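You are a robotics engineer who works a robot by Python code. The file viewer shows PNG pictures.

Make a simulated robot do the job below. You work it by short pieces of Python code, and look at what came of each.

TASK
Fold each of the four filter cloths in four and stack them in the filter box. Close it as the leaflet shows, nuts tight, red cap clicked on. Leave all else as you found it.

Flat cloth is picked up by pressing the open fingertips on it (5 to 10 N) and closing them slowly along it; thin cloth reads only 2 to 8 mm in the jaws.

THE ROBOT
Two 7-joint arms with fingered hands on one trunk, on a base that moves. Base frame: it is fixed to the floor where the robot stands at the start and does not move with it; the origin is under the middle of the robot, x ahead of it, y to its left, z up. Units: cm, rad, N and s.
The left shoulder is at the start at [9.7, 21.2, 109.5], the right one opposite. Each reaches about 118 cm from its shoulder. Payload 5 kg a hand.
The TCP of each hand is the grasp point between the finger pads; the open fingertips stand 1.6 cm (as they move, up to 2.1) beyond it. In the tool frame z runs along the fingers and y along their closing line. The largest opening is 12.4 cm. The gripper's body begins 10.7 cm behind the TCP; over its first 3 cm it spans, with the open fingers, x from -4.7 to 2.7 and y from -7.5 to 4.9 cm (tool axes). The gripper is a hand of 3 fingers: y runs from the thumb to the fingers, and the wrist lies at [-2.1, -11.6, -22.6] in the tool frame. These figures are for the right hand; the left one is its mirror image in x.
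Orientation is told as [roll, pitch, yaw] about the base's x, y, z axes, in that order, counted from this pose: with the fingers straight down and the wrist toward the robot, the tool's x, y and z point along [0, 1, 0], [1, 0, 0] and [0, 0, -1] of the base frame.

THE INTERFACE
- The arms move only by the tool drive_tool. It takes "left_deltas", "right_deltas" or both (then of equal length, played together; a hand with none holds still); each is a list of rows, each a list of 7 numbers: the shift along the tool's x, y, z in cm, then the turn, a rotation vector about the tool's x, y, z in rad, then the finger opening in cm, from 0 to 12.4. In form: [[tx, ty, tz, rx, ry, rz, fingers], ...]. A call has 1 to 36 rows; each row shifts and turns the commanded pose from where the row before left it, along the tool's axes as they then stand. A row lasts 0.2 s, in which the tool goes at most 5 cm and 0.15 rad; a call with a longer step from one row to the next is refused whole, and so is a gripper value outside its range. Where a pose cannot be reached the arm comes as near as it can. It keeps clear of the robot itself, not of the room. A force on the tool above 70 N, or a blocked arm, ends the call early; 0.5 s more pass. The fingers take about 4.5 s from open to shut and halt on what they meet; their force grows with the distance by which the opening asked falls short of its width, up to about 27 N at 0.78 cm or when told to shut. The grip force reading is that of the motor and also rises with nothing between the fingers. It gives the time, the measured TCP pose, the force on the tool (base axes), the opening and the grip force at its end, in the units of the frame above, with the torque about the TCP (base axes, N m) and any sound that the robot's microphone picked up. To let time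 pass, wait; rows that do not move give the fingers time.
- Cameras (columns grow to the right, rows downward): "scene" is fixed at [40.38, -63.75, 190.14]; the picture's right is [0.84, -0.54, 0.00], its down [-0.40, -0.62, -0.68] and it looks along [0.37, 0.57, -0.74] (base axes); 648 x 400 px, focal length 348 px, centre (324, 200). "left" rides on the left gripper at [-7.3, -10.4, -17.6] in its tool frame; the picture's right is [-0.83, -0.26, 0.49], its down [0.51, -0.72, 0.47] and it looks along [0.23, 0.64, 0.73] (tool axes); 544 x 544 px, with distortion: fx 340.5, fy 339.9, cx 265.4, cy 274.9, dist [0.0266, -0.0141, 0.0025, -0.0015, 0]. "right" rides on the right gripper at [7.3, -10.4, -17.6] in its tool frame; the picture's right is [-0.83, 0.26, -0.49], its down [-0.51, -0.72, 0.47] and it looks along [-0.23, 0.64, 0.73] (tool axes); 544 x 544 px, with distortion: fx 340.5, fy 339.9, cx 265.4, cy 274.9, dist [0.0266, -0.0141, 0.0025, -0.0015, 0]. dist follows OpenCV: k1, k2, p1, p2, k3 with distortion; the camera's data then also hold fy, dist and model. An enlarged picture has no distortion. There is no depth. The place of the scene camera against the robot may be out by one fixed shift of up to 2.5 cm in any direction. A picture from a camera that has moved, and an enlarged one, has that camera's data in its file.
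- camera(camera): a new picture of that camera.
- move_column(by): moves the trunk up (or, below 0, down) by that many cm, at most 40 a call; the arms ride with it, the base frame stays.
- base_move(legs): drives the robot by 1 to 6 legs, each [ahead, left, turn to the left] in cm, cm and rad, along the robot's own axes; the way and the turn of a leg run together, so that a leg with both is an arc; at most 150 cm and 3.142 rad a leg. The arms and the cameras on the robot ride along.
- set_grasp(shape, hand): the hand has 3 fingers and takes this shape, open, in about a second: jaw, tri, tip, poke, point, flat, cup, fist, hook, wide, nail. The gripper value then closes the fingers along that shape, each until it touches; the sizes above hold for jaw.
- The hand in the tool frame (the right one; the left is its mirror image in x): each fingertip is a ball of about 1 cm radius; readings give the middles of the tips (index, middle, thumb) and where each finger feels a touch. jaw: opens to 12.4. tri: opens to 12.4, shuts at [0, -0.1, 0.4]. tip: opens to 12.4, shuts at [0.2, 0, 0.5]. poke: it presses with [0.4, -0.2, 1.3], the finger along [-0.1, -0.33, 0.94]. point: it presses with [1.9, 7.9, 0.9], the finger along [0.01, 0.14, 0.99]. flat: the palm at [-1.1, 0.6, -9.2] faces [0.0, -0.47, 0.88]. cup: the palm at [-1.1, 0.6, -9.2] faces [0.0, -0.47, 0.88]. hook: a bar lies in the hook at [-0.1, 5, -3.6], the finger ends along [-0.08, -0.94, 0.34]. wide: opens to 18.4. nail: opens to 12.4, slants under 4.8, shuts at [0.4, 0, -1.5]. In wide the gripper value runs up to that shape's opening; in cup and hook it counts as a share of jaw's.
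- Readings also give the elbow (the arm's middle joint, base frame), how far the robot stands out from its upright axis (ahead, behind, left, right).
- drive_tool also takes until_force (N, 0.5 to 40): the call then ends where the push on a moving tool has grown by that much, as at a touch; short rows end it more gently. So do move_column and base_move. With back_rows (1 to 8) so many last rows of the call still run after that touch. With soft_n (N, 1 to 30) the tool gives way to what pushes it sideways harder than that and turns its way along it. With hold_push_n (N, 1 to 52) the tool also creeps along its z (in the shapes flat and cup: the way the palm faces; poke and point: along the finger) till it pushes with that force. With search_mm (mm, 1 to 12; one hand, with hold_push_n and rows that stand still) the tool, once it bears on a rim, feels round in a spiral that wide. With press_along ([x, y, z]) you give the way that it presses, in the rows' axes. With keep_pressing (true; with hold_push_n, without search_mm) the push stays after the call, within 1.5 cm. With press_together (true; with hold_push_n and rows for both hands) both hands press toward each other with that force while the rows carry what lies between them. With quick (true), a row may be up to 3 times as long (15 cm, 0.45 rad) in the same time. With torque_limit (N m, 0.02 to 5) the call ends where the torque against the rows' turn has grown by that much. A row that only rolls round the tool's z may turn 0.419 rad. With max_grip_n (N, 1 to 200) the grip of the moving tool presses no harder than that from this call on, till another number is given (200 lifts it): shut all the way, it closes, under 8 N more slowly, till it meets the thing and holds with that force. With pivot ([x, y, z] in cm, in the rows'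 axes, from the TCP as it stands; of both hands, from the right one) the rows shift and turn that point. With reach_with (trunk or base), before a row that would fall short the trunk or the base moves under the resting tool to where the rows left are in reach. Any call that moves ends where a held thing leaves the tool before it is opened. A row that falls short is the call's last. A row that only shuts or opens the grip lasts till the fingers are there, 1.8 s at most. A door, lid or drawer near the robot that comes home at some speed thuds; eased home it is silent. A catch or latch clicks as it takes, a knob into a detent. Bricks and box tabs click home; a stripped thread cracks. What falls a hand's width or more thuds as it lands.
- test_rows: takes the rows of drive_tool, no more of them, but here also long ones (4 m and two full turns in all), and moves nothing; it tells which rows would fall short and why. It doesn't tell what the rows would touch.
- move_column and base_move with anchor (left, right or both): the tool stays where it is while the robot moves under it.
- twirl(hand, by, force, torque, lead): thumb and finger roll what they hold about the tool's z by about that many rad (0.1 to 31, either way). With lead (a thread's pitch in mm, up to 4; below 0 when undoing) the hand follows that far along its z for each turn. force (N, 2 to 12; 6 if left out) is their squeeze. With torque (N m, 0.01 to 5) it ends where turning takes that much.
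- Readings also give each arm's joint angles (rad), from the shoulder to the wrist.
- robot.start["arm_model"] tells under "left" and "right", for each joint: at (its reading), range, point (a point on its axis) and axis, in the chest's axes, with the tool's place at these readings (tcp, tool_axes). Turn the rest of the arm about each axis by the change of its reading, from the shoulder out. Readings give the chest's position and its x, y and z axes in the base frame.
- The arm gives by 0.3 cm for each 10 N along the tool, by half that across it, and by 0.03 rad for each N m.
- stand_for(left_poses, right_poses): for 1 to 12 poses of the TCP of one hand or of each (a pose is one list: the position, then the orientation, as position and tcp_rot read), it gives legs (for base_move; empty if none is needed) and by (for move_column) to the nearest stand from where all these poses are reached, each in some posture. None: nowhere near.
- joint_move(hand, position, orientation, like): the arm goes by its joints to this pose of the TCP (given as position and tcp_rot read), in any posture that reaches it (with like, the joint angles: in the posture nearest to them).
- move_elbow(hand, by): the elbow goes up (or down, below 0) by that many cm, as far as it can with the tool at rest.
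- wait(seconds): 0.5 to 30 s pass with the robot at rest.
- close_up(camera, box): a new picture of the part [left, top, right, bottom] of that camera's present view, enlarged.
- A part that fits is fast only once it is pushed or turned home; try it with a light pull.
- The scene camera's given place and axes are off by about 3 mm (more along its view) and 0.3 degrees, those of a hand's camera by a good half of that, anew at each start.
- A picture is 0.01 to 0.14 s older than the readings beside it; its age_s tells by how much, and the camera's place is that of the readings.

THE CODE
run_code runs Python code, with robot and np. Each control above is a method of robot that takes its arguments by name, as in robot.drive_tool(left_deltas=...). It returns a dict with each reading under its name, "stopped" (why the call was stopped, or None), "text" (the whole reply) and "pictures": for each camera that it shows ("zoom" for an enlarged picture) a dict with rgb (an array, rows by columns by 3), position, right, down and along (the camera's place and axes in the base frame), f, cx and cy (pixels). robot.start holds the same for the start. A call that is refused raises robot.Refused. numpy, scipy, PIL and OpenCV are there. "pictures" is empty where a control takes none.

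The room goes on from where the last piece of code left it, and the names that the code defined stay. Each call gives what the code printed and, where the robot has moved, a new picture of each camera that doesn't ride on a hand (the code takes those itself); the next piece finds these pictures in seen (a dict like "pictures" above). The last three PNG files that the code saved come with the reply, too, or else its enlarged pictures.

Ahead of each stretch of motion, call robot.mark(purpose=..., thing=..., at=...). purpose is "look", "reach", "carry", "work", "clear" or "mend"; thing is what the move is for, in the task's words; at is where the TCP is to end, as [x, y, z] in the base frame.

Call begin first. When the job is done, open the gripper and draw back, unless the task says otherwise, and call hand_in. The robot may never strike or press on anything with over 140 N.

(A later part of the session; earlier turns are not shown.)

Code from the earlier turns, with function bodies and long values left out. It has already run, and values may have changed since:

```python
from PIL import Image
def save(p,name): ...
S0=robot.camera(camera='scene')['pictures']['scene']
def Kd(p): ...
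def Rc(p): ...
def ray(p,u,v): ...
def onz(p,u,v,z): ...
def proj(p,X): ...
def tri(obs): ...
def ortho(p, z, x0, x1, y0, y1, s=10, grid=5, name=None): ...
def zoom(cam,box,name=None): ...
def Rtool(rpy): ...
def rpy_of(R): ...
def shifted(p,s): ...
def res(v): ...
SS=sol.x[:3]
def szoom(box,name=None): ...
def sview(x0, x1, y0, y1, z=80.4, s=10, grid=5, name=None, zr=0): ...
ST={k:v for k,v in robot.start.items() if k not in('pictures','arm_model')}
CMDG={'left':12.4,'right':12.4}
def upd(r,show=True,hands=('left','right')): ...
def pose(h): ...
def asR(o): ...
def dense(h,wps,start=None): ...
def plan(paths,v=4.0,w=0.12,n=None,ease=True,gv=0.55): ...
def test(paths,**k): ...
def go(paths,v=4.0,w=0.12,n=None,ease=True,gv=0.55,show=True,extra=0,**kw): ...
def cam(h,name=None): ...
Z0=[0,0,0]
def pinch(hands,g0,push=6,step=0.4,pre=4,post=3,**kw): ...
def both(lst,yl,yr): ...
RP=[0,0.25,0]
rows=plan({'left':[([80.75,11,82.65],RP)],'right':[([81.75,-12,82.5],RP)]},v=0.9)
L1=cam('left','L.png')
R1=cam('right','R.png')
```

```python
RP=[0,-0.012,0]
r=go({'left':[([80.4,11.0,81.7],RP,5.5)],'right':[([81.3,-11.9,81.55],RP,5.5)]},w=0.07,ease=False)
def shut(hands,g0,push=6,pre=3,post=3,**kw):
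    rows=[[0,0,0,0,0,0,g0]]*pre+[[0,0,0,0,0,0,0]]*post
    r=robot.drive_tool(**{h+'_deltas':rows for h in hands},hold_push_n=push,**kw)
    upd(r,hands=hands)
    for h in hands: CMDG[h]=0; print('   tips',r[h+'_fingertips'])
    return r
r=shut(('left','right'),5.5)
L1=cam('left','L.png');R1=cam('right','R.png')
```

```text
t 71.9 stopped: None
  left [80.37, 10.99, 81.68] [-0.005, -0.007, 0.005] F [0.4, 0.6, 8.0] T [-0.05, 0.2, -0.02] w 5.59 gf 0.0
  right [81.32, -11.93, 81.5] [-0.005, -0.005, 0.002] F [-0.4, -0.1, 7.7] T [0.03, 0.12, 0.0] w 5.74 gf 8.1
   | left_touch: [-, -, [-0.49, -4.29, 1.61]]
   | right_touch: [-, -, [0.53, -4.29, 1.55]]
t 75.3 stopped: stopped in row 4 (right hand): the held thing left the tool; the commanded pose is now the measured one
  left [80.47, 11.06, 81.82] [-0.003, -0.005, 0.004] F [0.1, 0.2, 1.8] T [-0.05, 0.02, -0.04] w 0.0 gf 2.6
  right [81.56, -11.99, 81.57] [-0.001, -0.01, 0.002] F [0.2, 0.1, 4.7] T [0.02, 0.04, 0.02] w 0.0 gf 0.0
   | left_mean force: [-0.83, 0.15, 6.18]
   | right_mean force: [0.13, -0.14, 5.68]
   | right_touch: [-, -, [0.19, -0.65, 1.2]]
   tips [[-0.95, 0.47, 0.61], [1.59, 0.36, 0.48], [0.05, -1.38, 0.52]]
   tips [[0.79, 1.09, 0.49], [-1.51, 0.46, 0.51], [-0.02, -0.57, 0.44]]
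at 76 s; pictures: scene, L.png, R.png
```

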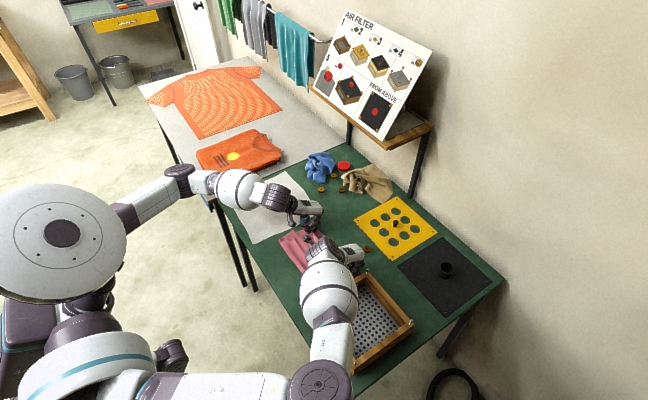

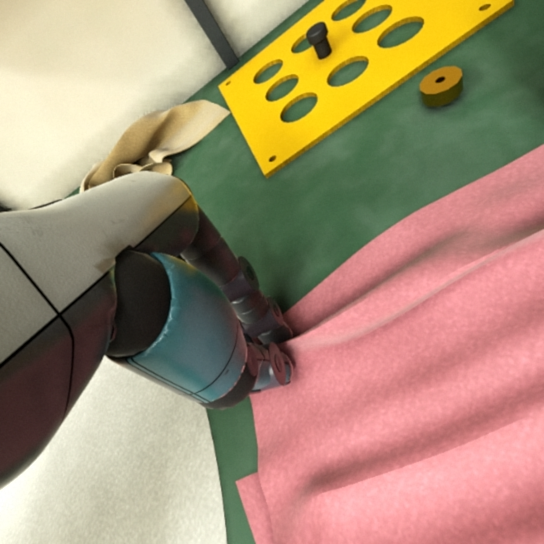

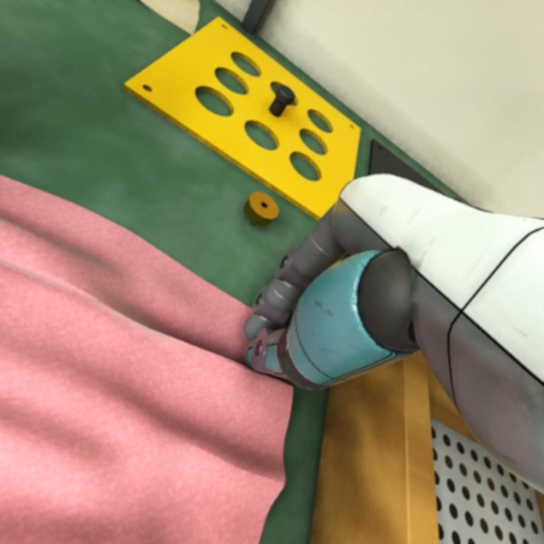

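```python
a=zoom('right',[170,270,330,430],'R.png');b=zoom('left',[210,270,370,430],'L.png')
ortho(cam('right'),80.5,60,95,-22,22,s=14,name='top.png')
print(r['text'])
```

```text
time: 75.3
left_position: [80.47, 11.06, 81.82]
left_tcp_rot: [-0.003, -0.005, 0.004]
left_force: [0.1, 0.2, 1.8]
left_mean force: [-0.83, 0.15, 6.18]
left_wrist_torque: [-0.05, 0.02, -0.04]
left_grip_width: 0.0
left_grasp_force: 2.6
left_shape: jaw
left_fingertips: [[-0.95, 0.47, 0.61], [1.59, 0.36, 0.48], [0.05, -1.38, 0.52]]
left_joint angles: [1.761, 0.702, -1.126, 1.887, 0.735, -1.484, 1.038]
left_elbow: [45.41, 49.61, 94.61]
right_position: [81.56, -11.99, 81.57]
right_tcp_rot: [-0.001, -0.01, 0.002]
right_force: [0.2, 0.1, 4.7]
right_mean force: [0.13, -0.14, 5.68]
right_wrist_torque: [0.02, 0.04, 0.02]
right_grip_width: 0.0
right_grasp_force: 0.0
right_shape: jaw
right_fingertips: [[0.79, 1.09, 0.49], [-1.51, 0.46, 0.51], [-0.02, -0.57, 0.44]]
right_touch: [-, -, [0.19, -0.65, 1.2]]
right_joint angles: [-0.667, 2.445, 1.086, 1.862, 1.004, -1.007, 1.407]
right_elbow: [47.4, -49.4, 118.48]
left joints allow a turn about the tool's z of: [3.84, -1.92]
right joints allow a turn about the tool's z of: [0.698, -2.094]
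trunk travel left (down, up): [-28.4, 28.0]
robot x, y, heading: [-0.25, 0.15, -0.001]
stands out: [87.0, 30.0, 59.0, 58.0]
chest position: [8.05, 0.01, 110.65]
chest axes: [[0.812, 0.0002, -0.5836], [-0.0002, 1.0, -0.0001], [0.5836, 0.0002, 0.812]]
stopped in row 4 (right hand): the held thing left the tool; the commanded pose is now the measured one
at 76 s; pictures: R.png, L.png, top.png
```

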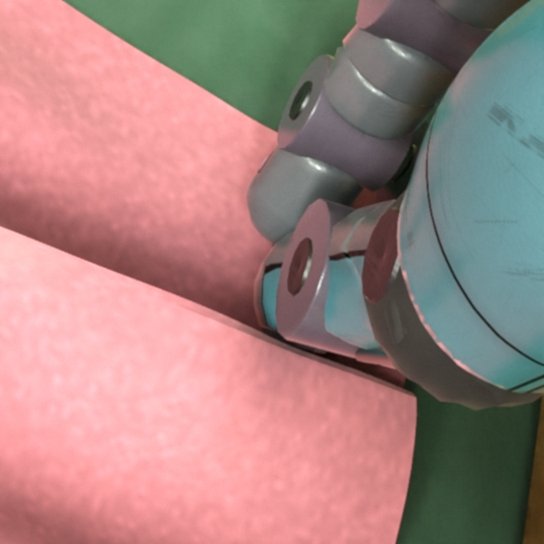

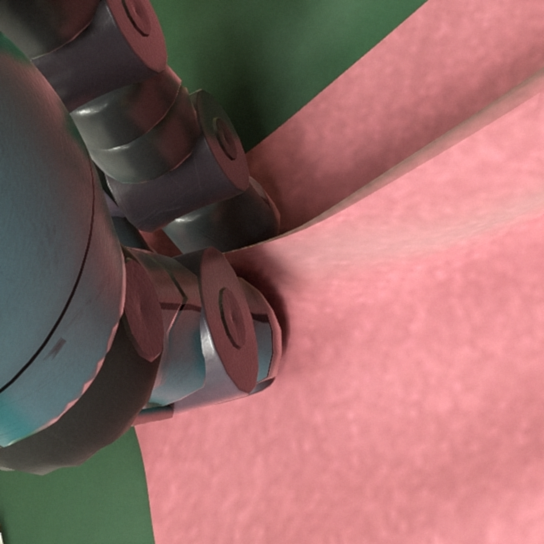

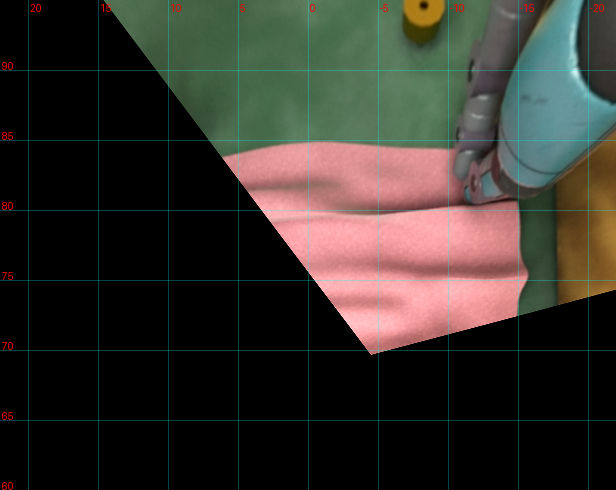

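```python
robot.mark(purpose='mend',thing='pink filter cloth',at=[80.6,-11.3,81.6])
RP=[0,-0.02,0]
r=go({'right':[([81.9,-11.9,84],RP,0.8),([80.9,-11.4,84.2],RP,4.5),([80.6,-11.3,81.6],RP,4.5)]},v=1.2,ease=False)
print(ST['left_grasp_force'],ST['left_fingertips'])
r=shut(('right',),4.5,push=8,max_grip_n=7)
print(ST['left_grasp_force'],ST['left_fingertips'])
R1=cam('right','R.png');a=zoom('right',[170,270,330,430],'top.png')
```

```text
t 78.3 stopped: None
  right [80.49, -11.36, 81.54] [-0.005, -0.014, 0.0] F [0.2, -0.6, 4.7] T [0.04, 0.16, 0.04] w 4.41 gf 0.2
   | right_touch: [-, -, [0.35, -3.67, 1.59]]
27.4 [[-1.04, 0.48, 0.6], [1.69, 0.01, 0.37], [0.03, -1.12, 0.41]]
t 82.0 stopped: None
  right [80.43, -11.26, 81.52] [-0.004, -0.016, 0.0] F [-0.9, 1.2, 8.9] T [0.07, 0.21, 0.02] w 0.0 gf 6.7
   | left_mean force: [-0.08, -0.2, 1.58]
   | right_mean force: [-1.64, -0.32, 7.71]
   | right_touch: [-, -, [0.38, -1.73, 1.67]]
   tips [[0.72, 0.29, 0.53], [-1.64, 0.16, 0.34], [0.04, -1.24, 0.28]]
27.1 [[-1.04, 0.48, 0.6], [1.69, 0.01, 0.37], [0.03, -1.12, 0.41]]
at 82 s; pictures: scene, R.png, top.png
```

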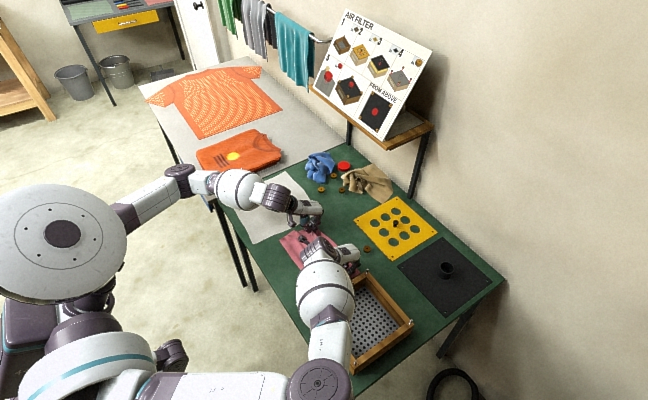

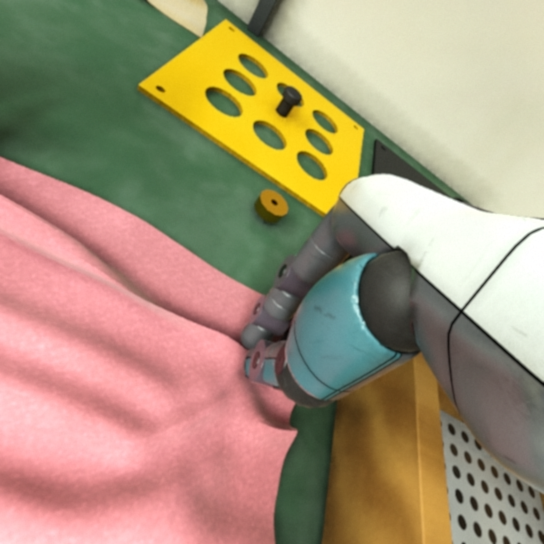

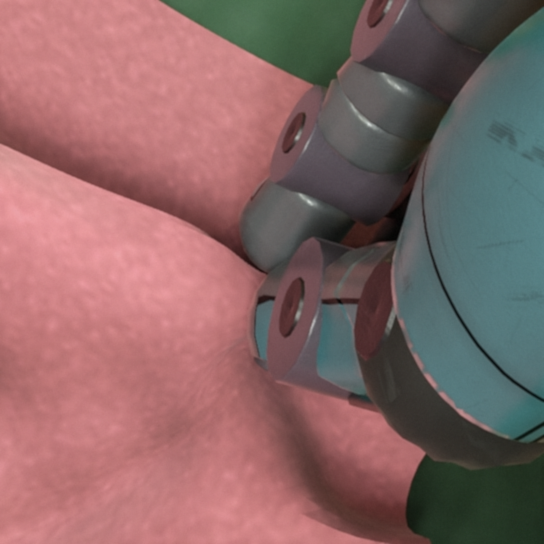

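```python
robot.mark(purpose='work',thing='pink filter cloth',at=[84,-11.3,106])
r=go({'left':[([80.4,11.06,86],Z0,0),([81,11.06,98],Z0,0),([84,11.06,106],Z0,0)],'right':[([80.4,-11.3,86],Z0,0),([81,-11.3,98],Z0,0),([84,-11.3,106],Z0,0)]},v=2.0)
print(ST['left_fingertips'],ST['right_fingertips'])
L1=cam('left','L.png');R1=cam('right','R.png');a=szoom([255,170,385,320],'top.png')
```

```text
t 85.5 stopped: None
  left [84.01, 11.11, 105.84] [-0.003, -0.003, 0.002] F [-0.3, -0.2, -0.2] T [-0.01, -0.04, -0.01] w 0.0 gf 26.7
  right [84.04, -11.43, 105.54] [0.001, -0.005, 0.0] F [0.2, 0.1, -0.1] T [0.02, 0.03, 0.02] w 0.0 gf 6.8
[[-1.04, 0.48, 0.6], [1.69, 0.01, 0.37], [0.03, -1.12, 0.41]] [[0.76, 0.19, 0.52], [-1.6, 0.19, 0.59], [-0.01, -1.04, 0.31]]
at 86 s; pictures: scene, L.png, R.png, top.png
```

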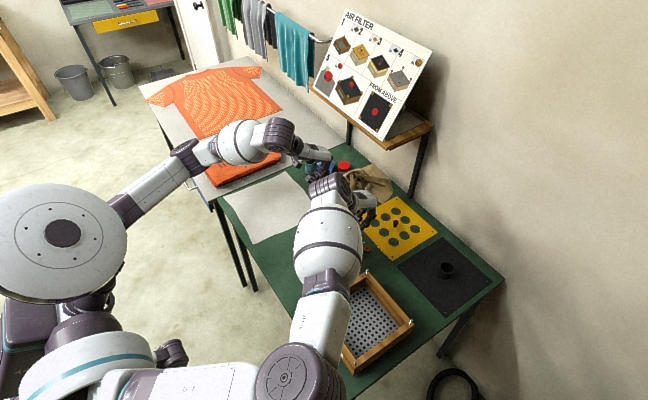

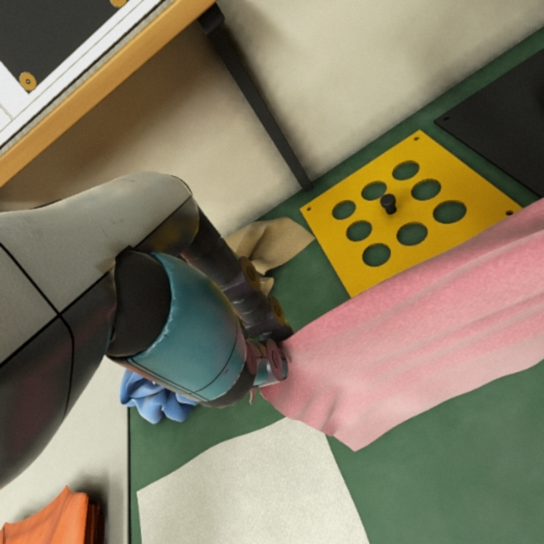

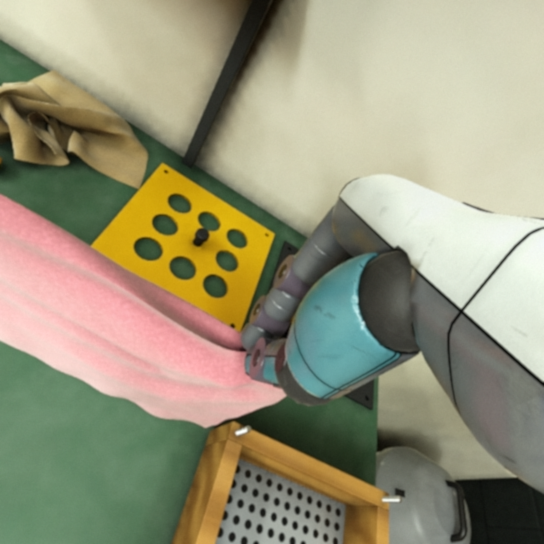

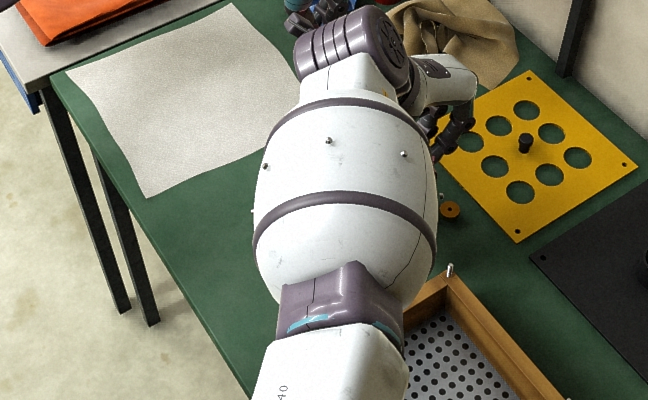

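```python
def onx(p,u,v,x):
    o,r=ray(p,u,v); return o+r*(x-o[0])/r[0]
for x in (82,83,84,85):
    print(x,onx(L1,354,450,x).round(1),onx(R1,208,428,x).round(1), onx(L1,450,399,x).round(1),onx(R1,100,385,x).round(1))
```

```text
82 [82.  15.  79.1] [ 82.  -13.7  92.4] [82.   2.8 83.1] [82.  -3.9 90.7]
83 [83.  16.3 73.9] [ 83.  -14.8  88.7] [83.   2.6 78.3] [83.  -3.9 86.9]
84 [84.  17.6 68.6] [ 84.  -15.9  85.1] [84.   2.5 73.6] [84.  -3.8 83. ]
85 [85.  18.9 63.3] [ 85.  -17.1  81.4] [85.   2.4 68.8] [85.  -3.8 79.1]
at 86 s; pictures: none, as the robot has not moved
```

```python
robot.mark(purpose='work',thing='pink filter cloth',at=[69.5,-11.3,85])
W=[(88,104.5,101.8),(85,100.5,97.7),(77,93.5,90.7),(69.5,87.6,85)]
pl={'left':[([x,10.9,a],Z0,0) for x,a,b in W],'right':[([x,-11.2,b],Z0,0) for x,a,b in W]}
test(pl,v=1.8)
r=go(pl,v=1.8)
L1=cam('left','L.png');R1=cam('right','R.png')
a=np.array(ortho(L1,80.4,60,95,-22,22,s=14));b=np.array(ortho(R1,80.4,60,95,-22,22,s=14));Image.fromarray(np.hstack([a,b])).save('top.png')
```

```text
19 rows: every row is in reach
left fingertips at the last pose, as now bent (base frame): [[70.0, 9.9, 87.0], [69.5, 12.6, 87.2], [68.4, 10.9, 87.2]]
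right fingertips at the last pose, as now bent (base frame): [[69.6, -10.4, 84.6], [69.6, -12.7, 84.6], [68.3, -11.2, 84.8]]
t 90.8 stopped: None
  left [69.4, 10.98, 87.65] [0.002, 0.001, 0.004] F [0.0, -0.1, -0.2] T [-0.04, 0.0, -0.03] w 0.0 gf 26.7
  right [69.38, -11.21, 85.08] [0.002, 0.005, -0.002] F [-0.2, 0.2, -0.2] T [0.05, -0.04, 0.02] w 0.0 gf 6.7
at 91 s; pictures: scene, L.png, R.png, top.png
```

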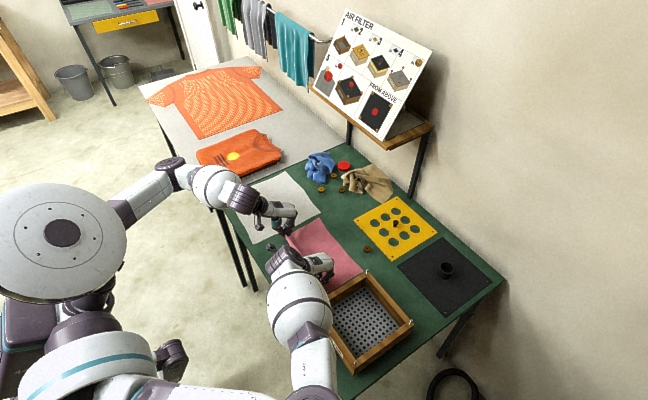

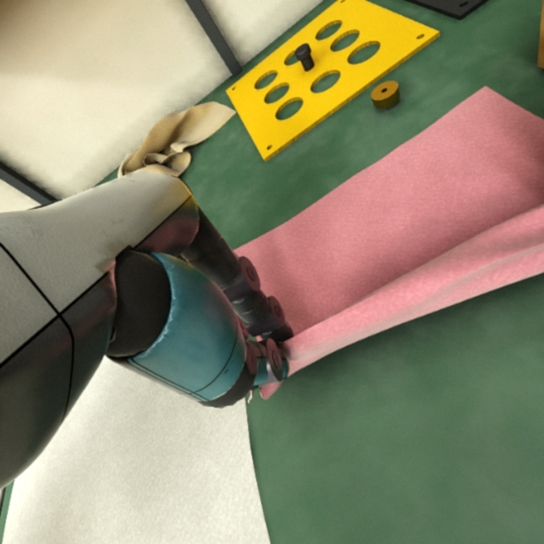

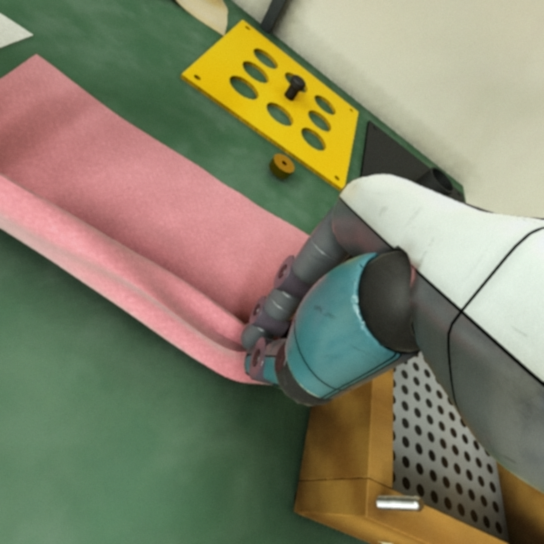

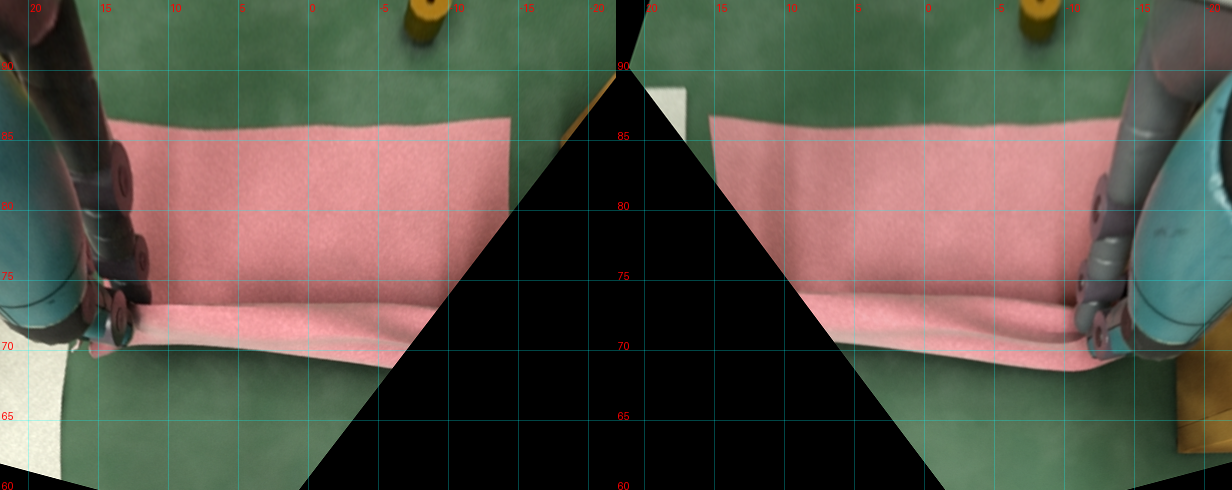

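```python
robot.mark(purpose='work',thing='pink filter cloth',at=[81.4,-10.6,81.8])
RP=[0,-0.01,0]
pl={'left':[([74,11.3,87],Z0,0),([78.4,11.7,84.8],Z0,0),([79.2,11.7,81.95],RP,0)],'right':[([73.5,-10.9,85],Z0,0),([76.8,-10.6,83.9],Z0,0),([77.4,-10.6,81.8],RP,0)]}
r=go(pl,v=1.3)
def spread(goal,push=3,keep=1.0,step=0.45):
    # goal: hand -> final opening; keep=+1: the thumb stays, -1: the fingers stay, 0: symmetric
    n=int(np.ceil(max(goal.values())/step)); out={}
    for h,g1 in goal.items():
        rows=[[0,0,0,0,0,0,0]]*2+[[0,0,0,0,0,0,0.6]]*2; gp=0.6
        for g in np.linspace(0.6,g1,n)[1:]:
            rows.append([0,float(keep*(g-gp)/2),0,0,0,0,float(g)]);gp=g
        rows+=[[0,0,0,0,0,0,g1]]
        out[h+'_deltas']=rows; CMDG[h]=g1
    return upd(robot.drive_tool(**out,hold_push_n=push),hands=tuple(goal))
r=spread({'left':6.5,'right':8.5})
L1=cam('left','L.png');R1=cam('right','R.png')
a=np.array(ortho(L1,80.5,60,95,-22,22,s=14));b=np.array(ortho(R1,80.5,60,95,-22,22,s=14));Image.fromarray(np.hstack([a,b])).save('top.png')
```

```text
t 93.7 stopped: None
  left [79.26, 11.58, 82.08] [0.002, -0.012, -0.007] F [0.4, -0.4, 1.8] T [-0.01, 0.01, 0.0] w 0.0 gf 27.2
  right [77.38, -10.57, 81.93] [-0.002, -0.011, -0.002] F [0.0, 0.6, 1.4] T [0.0, -0.01, 0.01] w 0.0 gf 7.1
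t 99.5 stopped: None
  left [82.05, 11.58, 81.79] [0.0, -0.011, -0.007] F [-0.2, 0.1, 2.9] T [-0.04, 0.14, -0.01] w 6.57 gf 0.0
  right [81.44, -10.56, 81.53] [-0.003, -0.005, -0.003] F [1.1, 0.0, 4.3] T [-0.04, 0.3, 0.01] w 8.89 gf 0.1
at 99 s; pictures: scene, L.png, R.png, top.png
```

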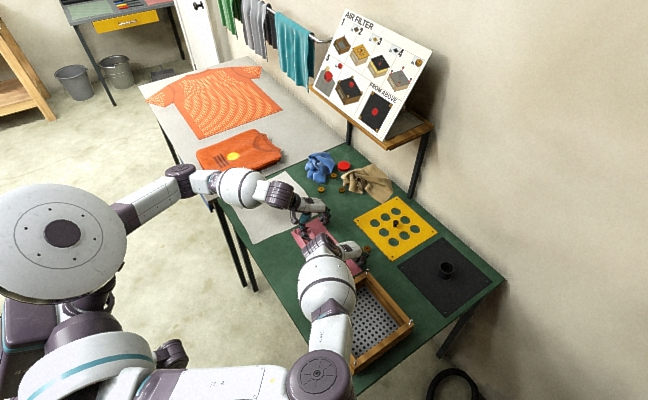

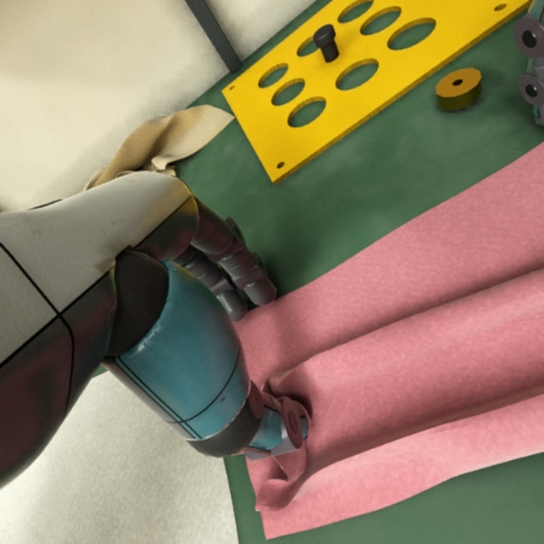

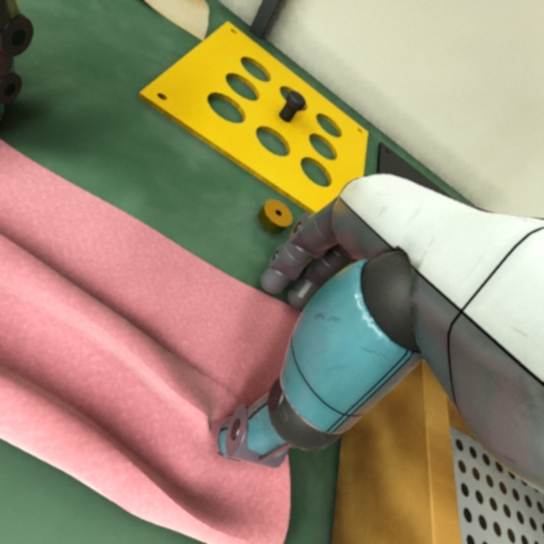

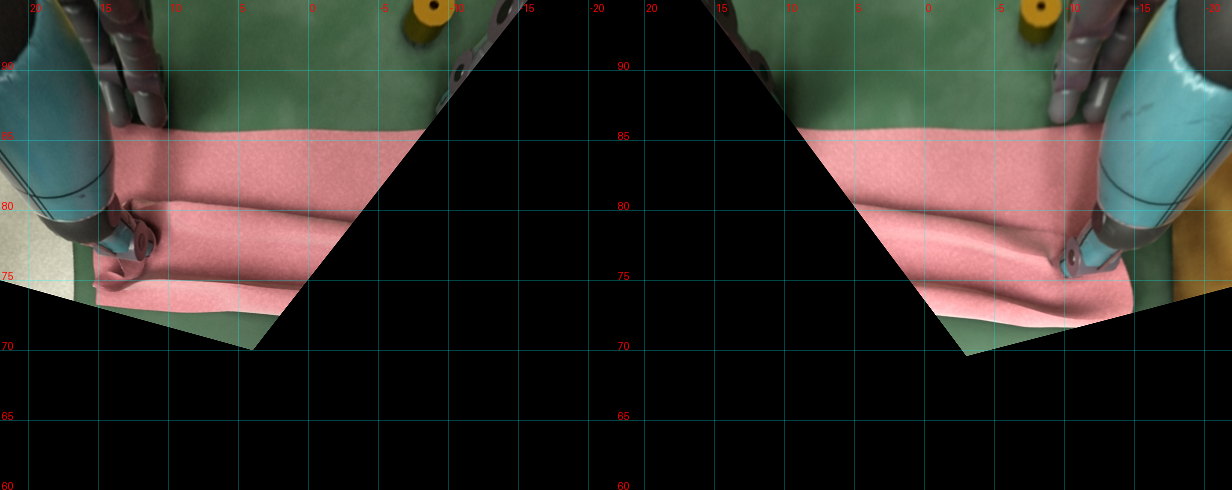

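```python
robot.mark(purpose='mend',thing='pink filter cloth',at=[72,-10,87])
r=go({'left':[([82,11.5,85],Z0,6.5),([72.5,10.5,88],Z0,4.5)],'right':[([81.4,-10.5,85],Z0,8),([72,-9.8,88],Z0,4.5)]},v=2)
L1=cam('left','L.png');R1=cam('right','R.png')
a=np.array(ortho(L1,80.7,60,95,-22,22,s=14));b=np.array(ortho(R1,80.7,60,95,-22,22,s=14));Image.fromarray(np.hstack([a,b])).save('top.png')
```

```text
t 102.0 stopped: None
  left [72.59, 10.56, 87.88] [-0.002, 0.002, 0.002] F [-0.3, 0.1, 0.3] T [0.0, 0.0, -0.01] w 4.6 gf 0.0
  right [71.88, -9.9, 87.77] [0.003, -0.005, 0.005] F [-0.1, 0.0, -0.3] T [-0.01, -0.02, 0.01] w 4.56 gf 0.1
at 102 s; pictures: scene, L.png, R.png, top.png
```

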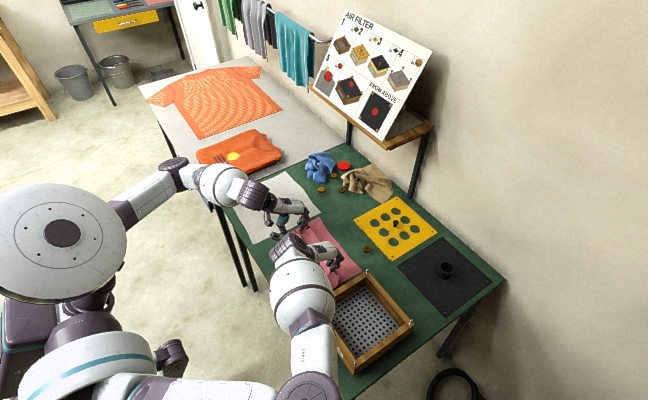

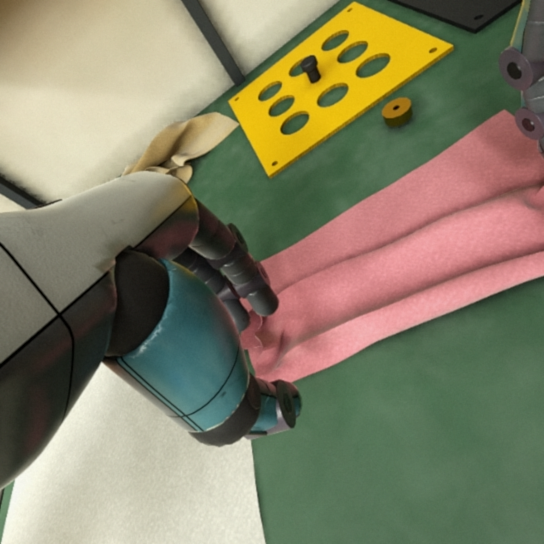

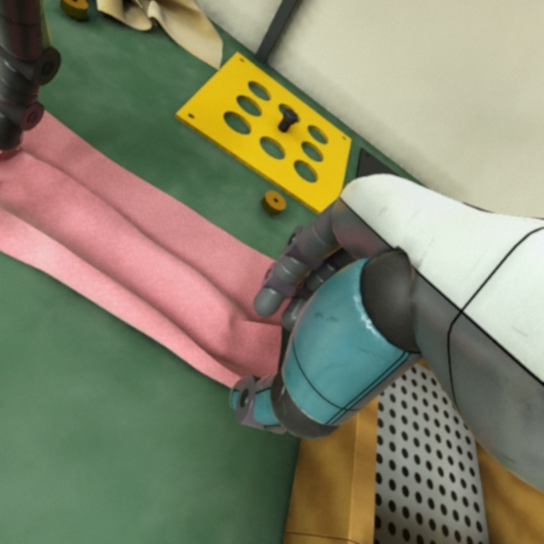

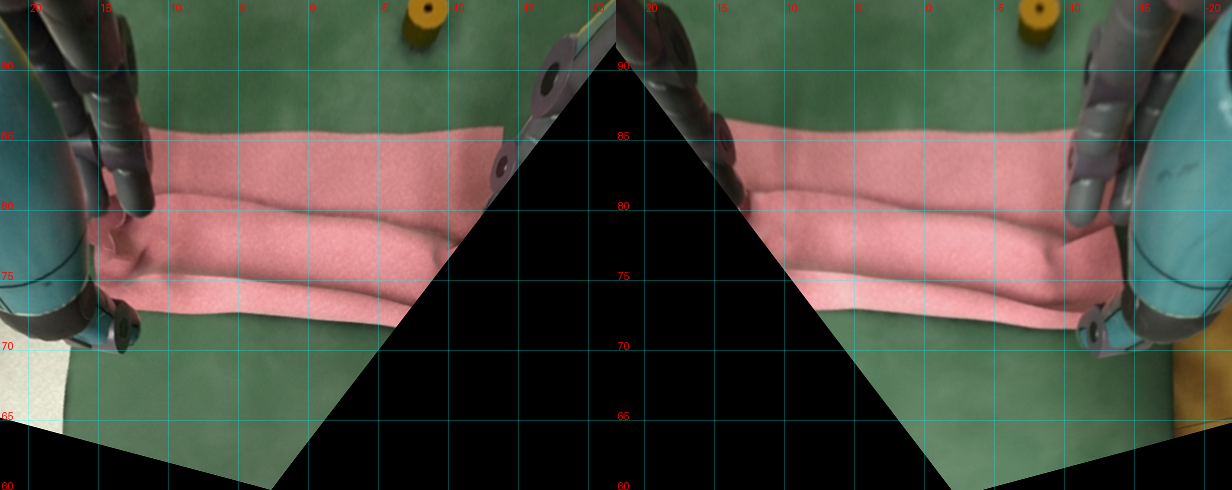

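```python
robot.mark(purpose='mend',thing='pink filter cloth',at=[72.3,-8.5,81.8])
RP=[0,-0.03,0]
r=go({'left':[([73.2,9.5,84.5],RP,3.5),([73.2,9.5,82.0],RP,3.5)],'right':[([72.3,-8.5,84.5],RP,3.5),([72.3,-8.5,81.85],RP,3.5)]},v=1.2)
r=shut(('left','right'),3.5,push=4,max_grip_n=7)
L1=cam('left','L.png');R1=cam('right','R.png')
```

```text
t 103.9 stopped: None
  left [73.16, 9.48, 81.95] [-0.002, -0.028, 0.003] F [0.1, 0.2, 0.1] T [-0.03, 0.03, -0.03] w 3.57 gf 0.2
  right [72.38, -8.45, 81.89] [0.0, -0.031, 0.0] F [-0.1, 0.0, -0.1] T [-0.01, -0.04, 0.01] w 3.53 gf 0.1
t 107.2 stopped: None
  left [73.14, 9.4, 81.79] [-0.004, -0.028, 0.002] F [-1.0, -0.4, 4.1] T [-0.02, 0.05, 0.0] w 0.0 gf 6.7
  right [72.32, -8.44, 81.66] [0.0, -0.031, 0.0] F [-0.9, -0.2, 4.3] T [0.02, 0.07, 0.02] w 0.0 gf 6.9
   | left_mean force: [-0.84, -0.12, 3.29]
   | left_touch: [-, -, [-0.47, -1.82, 1.61]]
   | right_mean force: [-0.85, -0.02, 3.62]
   | right_touch: [-, -, [0.51, -1.53, 1.63]]
   tips [[-0.83, 0.57, 0.63], [1.65, 0.37, 0.37], [-0.02, -1.28, 0.4]]
   tips [[0.88, 0.66, 0.53], [-1.48, 0.21, 0.55], [-0.04, -1.02, 0.44]]
at 107 s; pictures: scene, L.png, R.png
```

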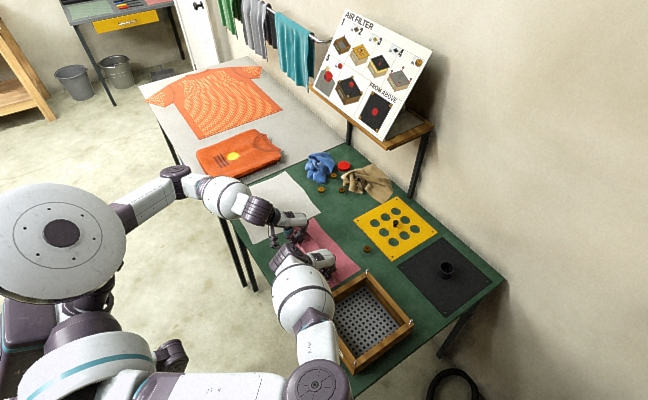

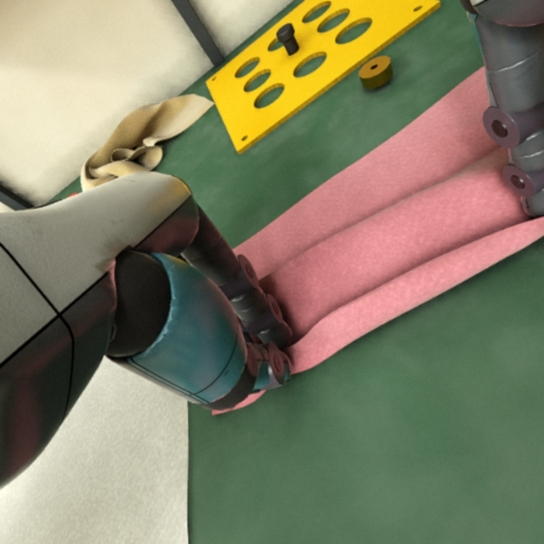

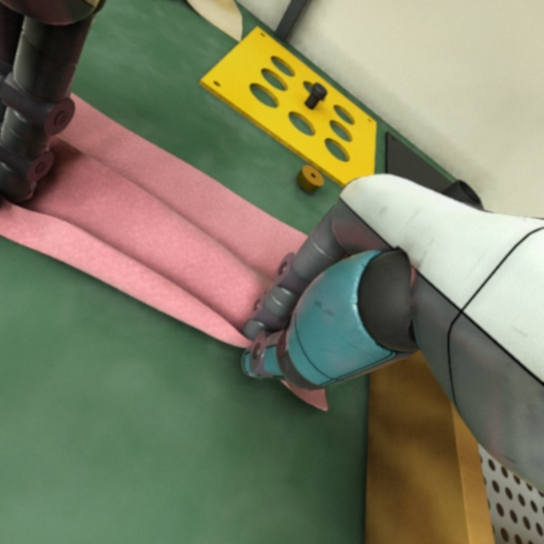

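```python
robot.mark(purpose='work',thing='pink filter cloth',at=[82,-8.5,98.5])
r=go({'left':[([74,9.45,86],Z0,0),([82,9.45,98.5],Z0,0)],'right':[([73.5,-8.5,86],Z0,0),([82,-8.5,98.5],Z0,0)]},v=1.8)
print(ST['left_fingertips'],ST['right_fingertips'])
L1=cam('left','L.png');R1=cam('right','R.png')
```

```text
t 110.3 stopped: None
  left [82.0, 9.41, 98.22] [0.002, 0.0, -0.005] F [0.3, 0.2, 0.2] T [-0.04, 0.07, -0.03] w 0.0 gf 6.8
  right [81.99, -8.5, 98.3] [0.004, -0.002, 0.0] F [-0.3, 0.0, -0.2] T [-0.01, -0.06, 0.0] w 0.0 gf 6.9
[[-0.83, 0.57, 0.63], [1.65, 0.37, 0.37], [-0.02, -1.28, 0.4]] [[0.88, 0.66, 0.53], [-1.48, 0.21, 0.55], [-0.02, -0.86, 0.49]]
at 111 s; pictures: scene, L.png, R.png
```

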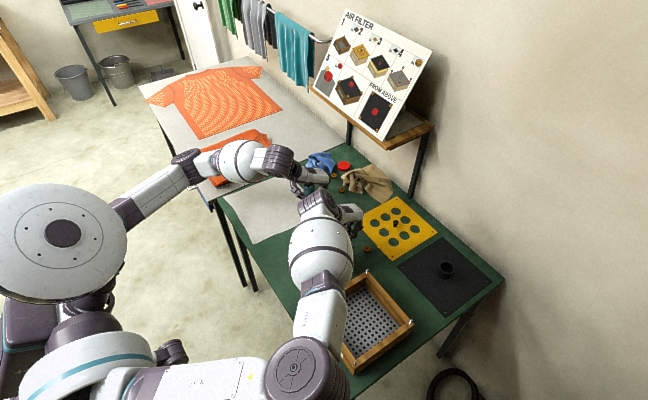

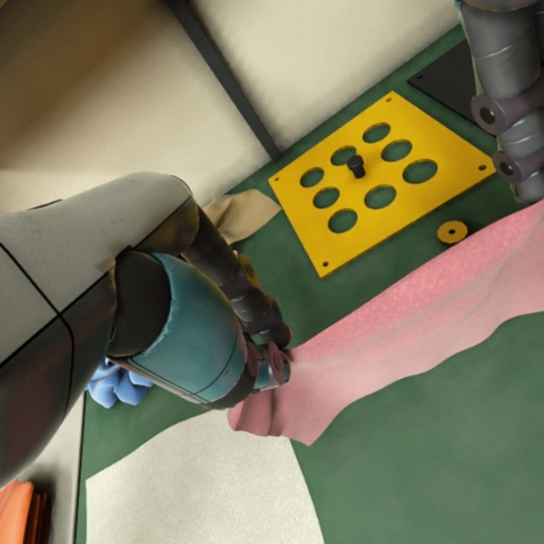

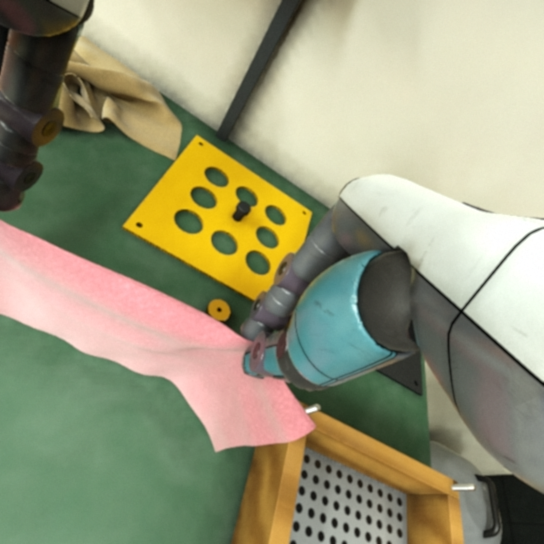

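```python
robot.mark(purpose='work',thing='pink filter cloth',at=[70.5,-8.3,83.2])
pl=both([(84,95.8,-0.05,0),(81,90.5,-0.2,0),(75.5,85.5,-0.4,0),(70.5,83.2,-0.55,0)],9.7,-8.3)
r=go(pl,v=1.6)
L1=cam('left','L.png');R1=cam('right','R.png');I=sview(60,95,-22,22,s=14,name='top.png')
```

```text
t 114.6 stopped: None
  left [70.48, 9.7, 83.14] [0.007, -0.555, -0.004] F [-0.1, -0.4, -0.2] T [-0.01, -0.03, -0.01] w 0.0 gf 7.4
  right [70.55, -8.38, 83.22] [-0.007, -0.545, 0.005] F [0.4, 0.0, -0.5] T [0.07, -0.03, 0.1] w 0.0 gf 6.6
at 115 s; pictures: scene, L.png, R.png, top.png
```

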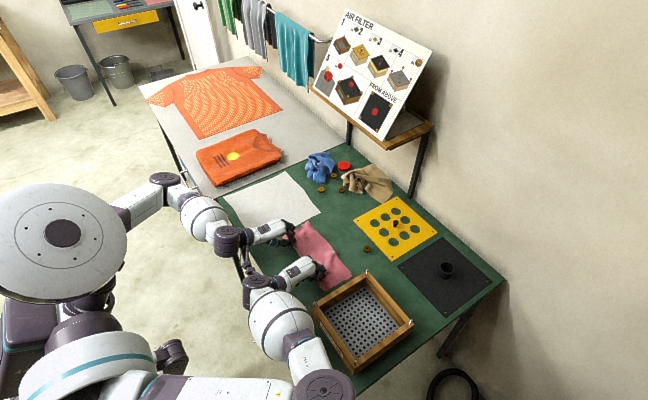

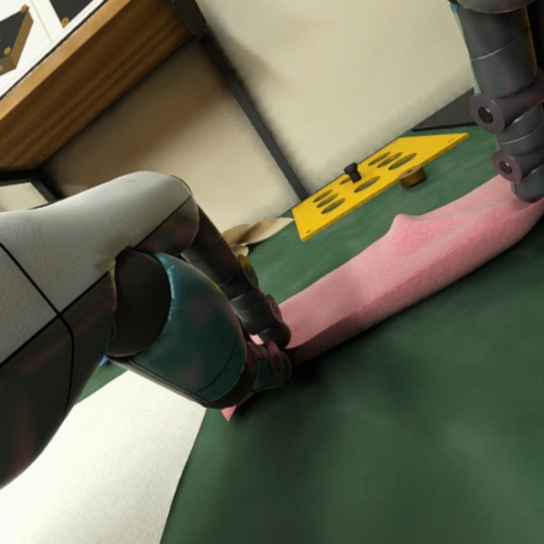

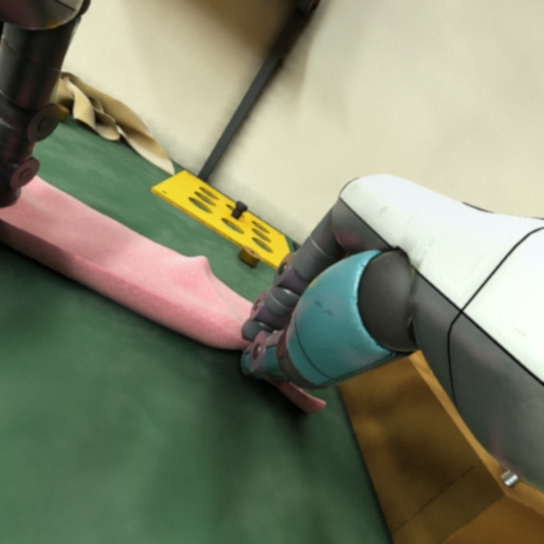

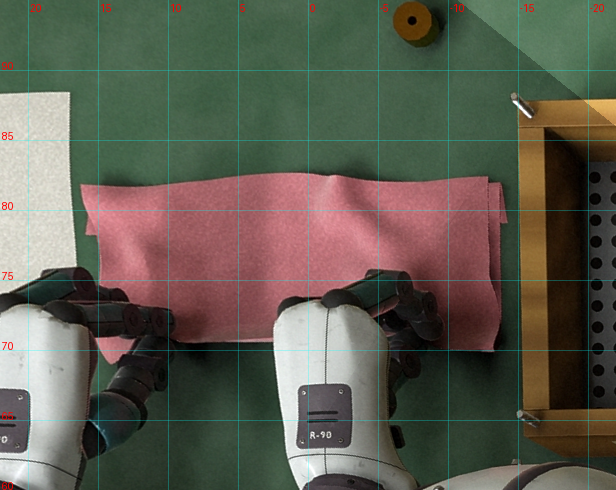

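```python
B=shifted(S0,SS)
def sz(X,half=25,name=None):
    u,v=proj(B,X)[0]; return szoom([u-half*1.62,v-half,u+half*1.62,v+half],name)
a=sz([79,-11,81],18,'R.png');b=sz([79,13,81],18,'L.png')
```

```text
at 115 s; pictures: R.png, L.png
```

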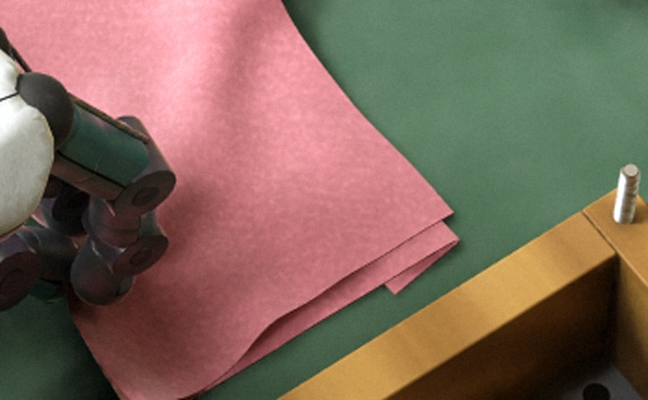

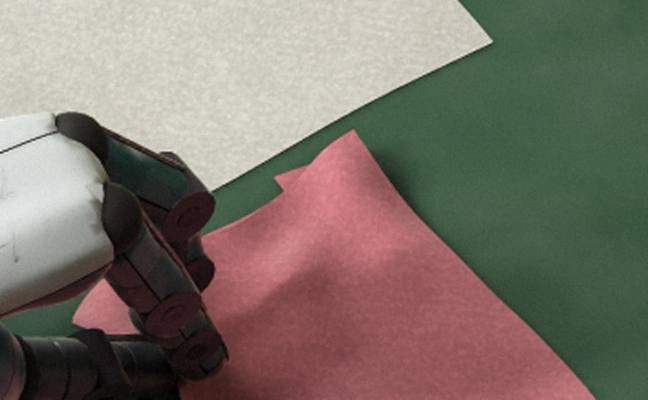

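```python
robot.mark(purpose='work',thing='pink filter cloth',at=[62.5,-8.3,83.2])
pl=both([(62.5,83.2,-0.3,0)],9.7,-8.3)
test(pl,v=1.0)
r=go(pl,v=1.0)
I=sview(55,90,-22,22,s=14,name='top.png');a=sz([72,-11,81],18,'R.png');b=sz([72,13,81],18,'L.png')
```

```text
10 rows: every row is in reach
left fingertips at the last pose, as now bent (base frame): [[63.3, 8.9, 82.9], [63.1, 11.3, 83.0], [61.5, 9.7, 82.5]]
right fingertips at the last pose, as now bent (base frame): [[63.3, -7.4, 82.8], [62.8, -9.8, 82.8], [61.6, -8.3, 82.4]]
t 117.1 stopped: None
  left [62.61, 9.7, 83.28] [-0.003, -0.298, 0.005] F [0.0, -0.2, -0.1] T [-0.01, 0.01, -0.01] w 0.0 gf 7.2
  right [62.49, -8.34, 83.17] [0.004, -0.306, -0.003] F [0.1, 0.2, 0.0] T [0.02, 0.02, 0.03] w 0.0 gf 6.8
at 117 s; pictures: scene, top.png, R.png, L.png
```

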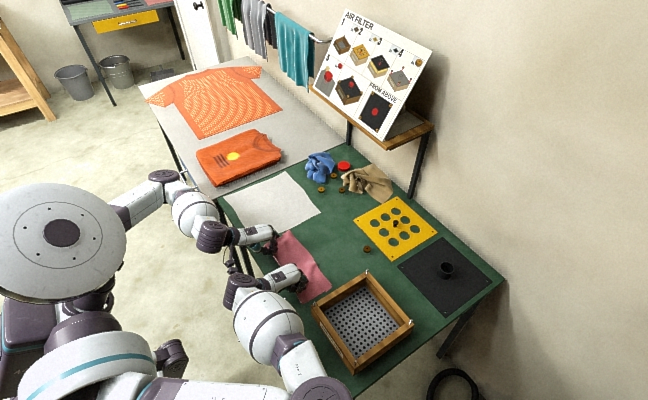

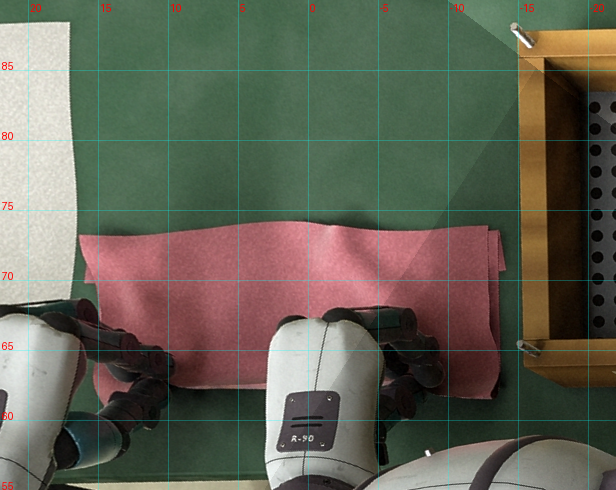

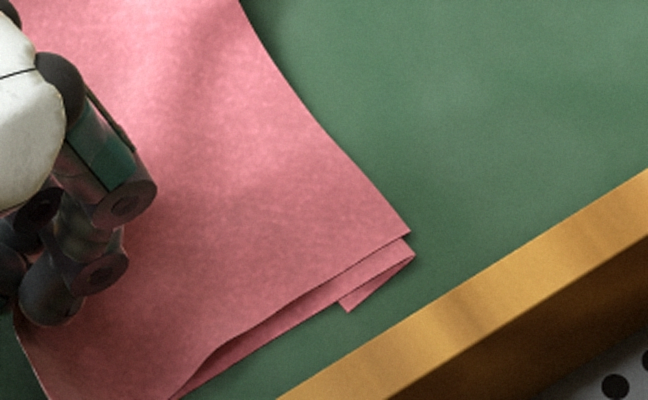

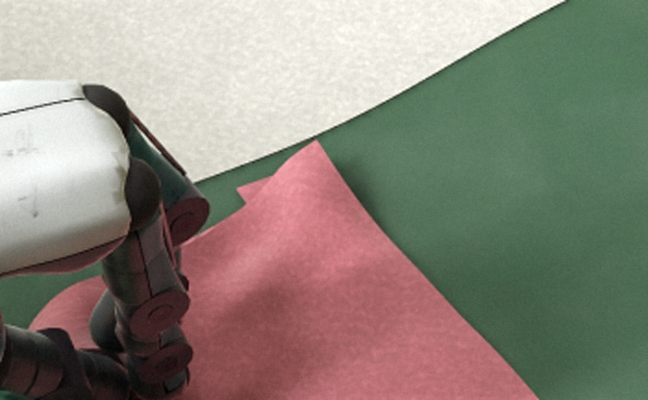

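```python
robot.mark(purpose='mend',thing='pink filter cloth',at=[76,-8.6,83.2])
pl=both([(61,91,-0.05,0),(56,97.5,0.15,0),(51.5,96,0.28,0),(51.5,88.5,0.3,0),(57,85,0.3,0),(66,83.8,0.4,0),(76,83.2,0.5,0)],9.4,-8.6)
t=test(pl,v=2.2)
```

```text
27 rows: every row is in reach
left fingertips at the last pose, as now bent (base frame): [[76.2, 8.6, 82.4], [76.1, 11.0, 82.7], [74.6, 9.4, 83.5]]
right fingertips at the last pose, as now bent (base frame): [[76.3, -7.7, 82.4], [75.9, -10.1, 82.7], [74.8, -8.6, 83.3]]
at 117 s; pictures: scene
```

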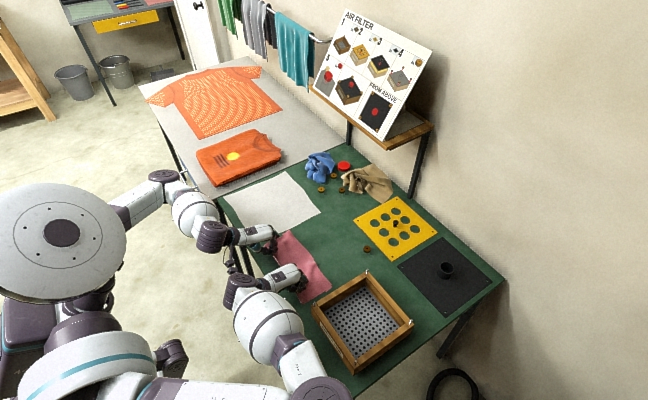

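```python
r=go(pl,v=2.2)
L1=cam('left','L.png');R1=cam('right','R.png');I=sview(55,90,-22,22,s=14,name='top.png')
```

```text
t 123.0 stopped: None
  left [75.91, 9.32, 83.24] [-0.001, 0.503, 0.002] F [-0.2, 0.1, -0.1] T [-0.04, -0.02, -0.01] w 0.0 gf 6.5
  right [75.97, -8.55, 83.21] [0.0, 0.503, 0.0] F [0.2, 0.4, -0.7] T [-0.07, 0.03, 0.0] w 0.0 gf 7.3
at 123 s; pictures: scene, L.png, R.png, top.png
```

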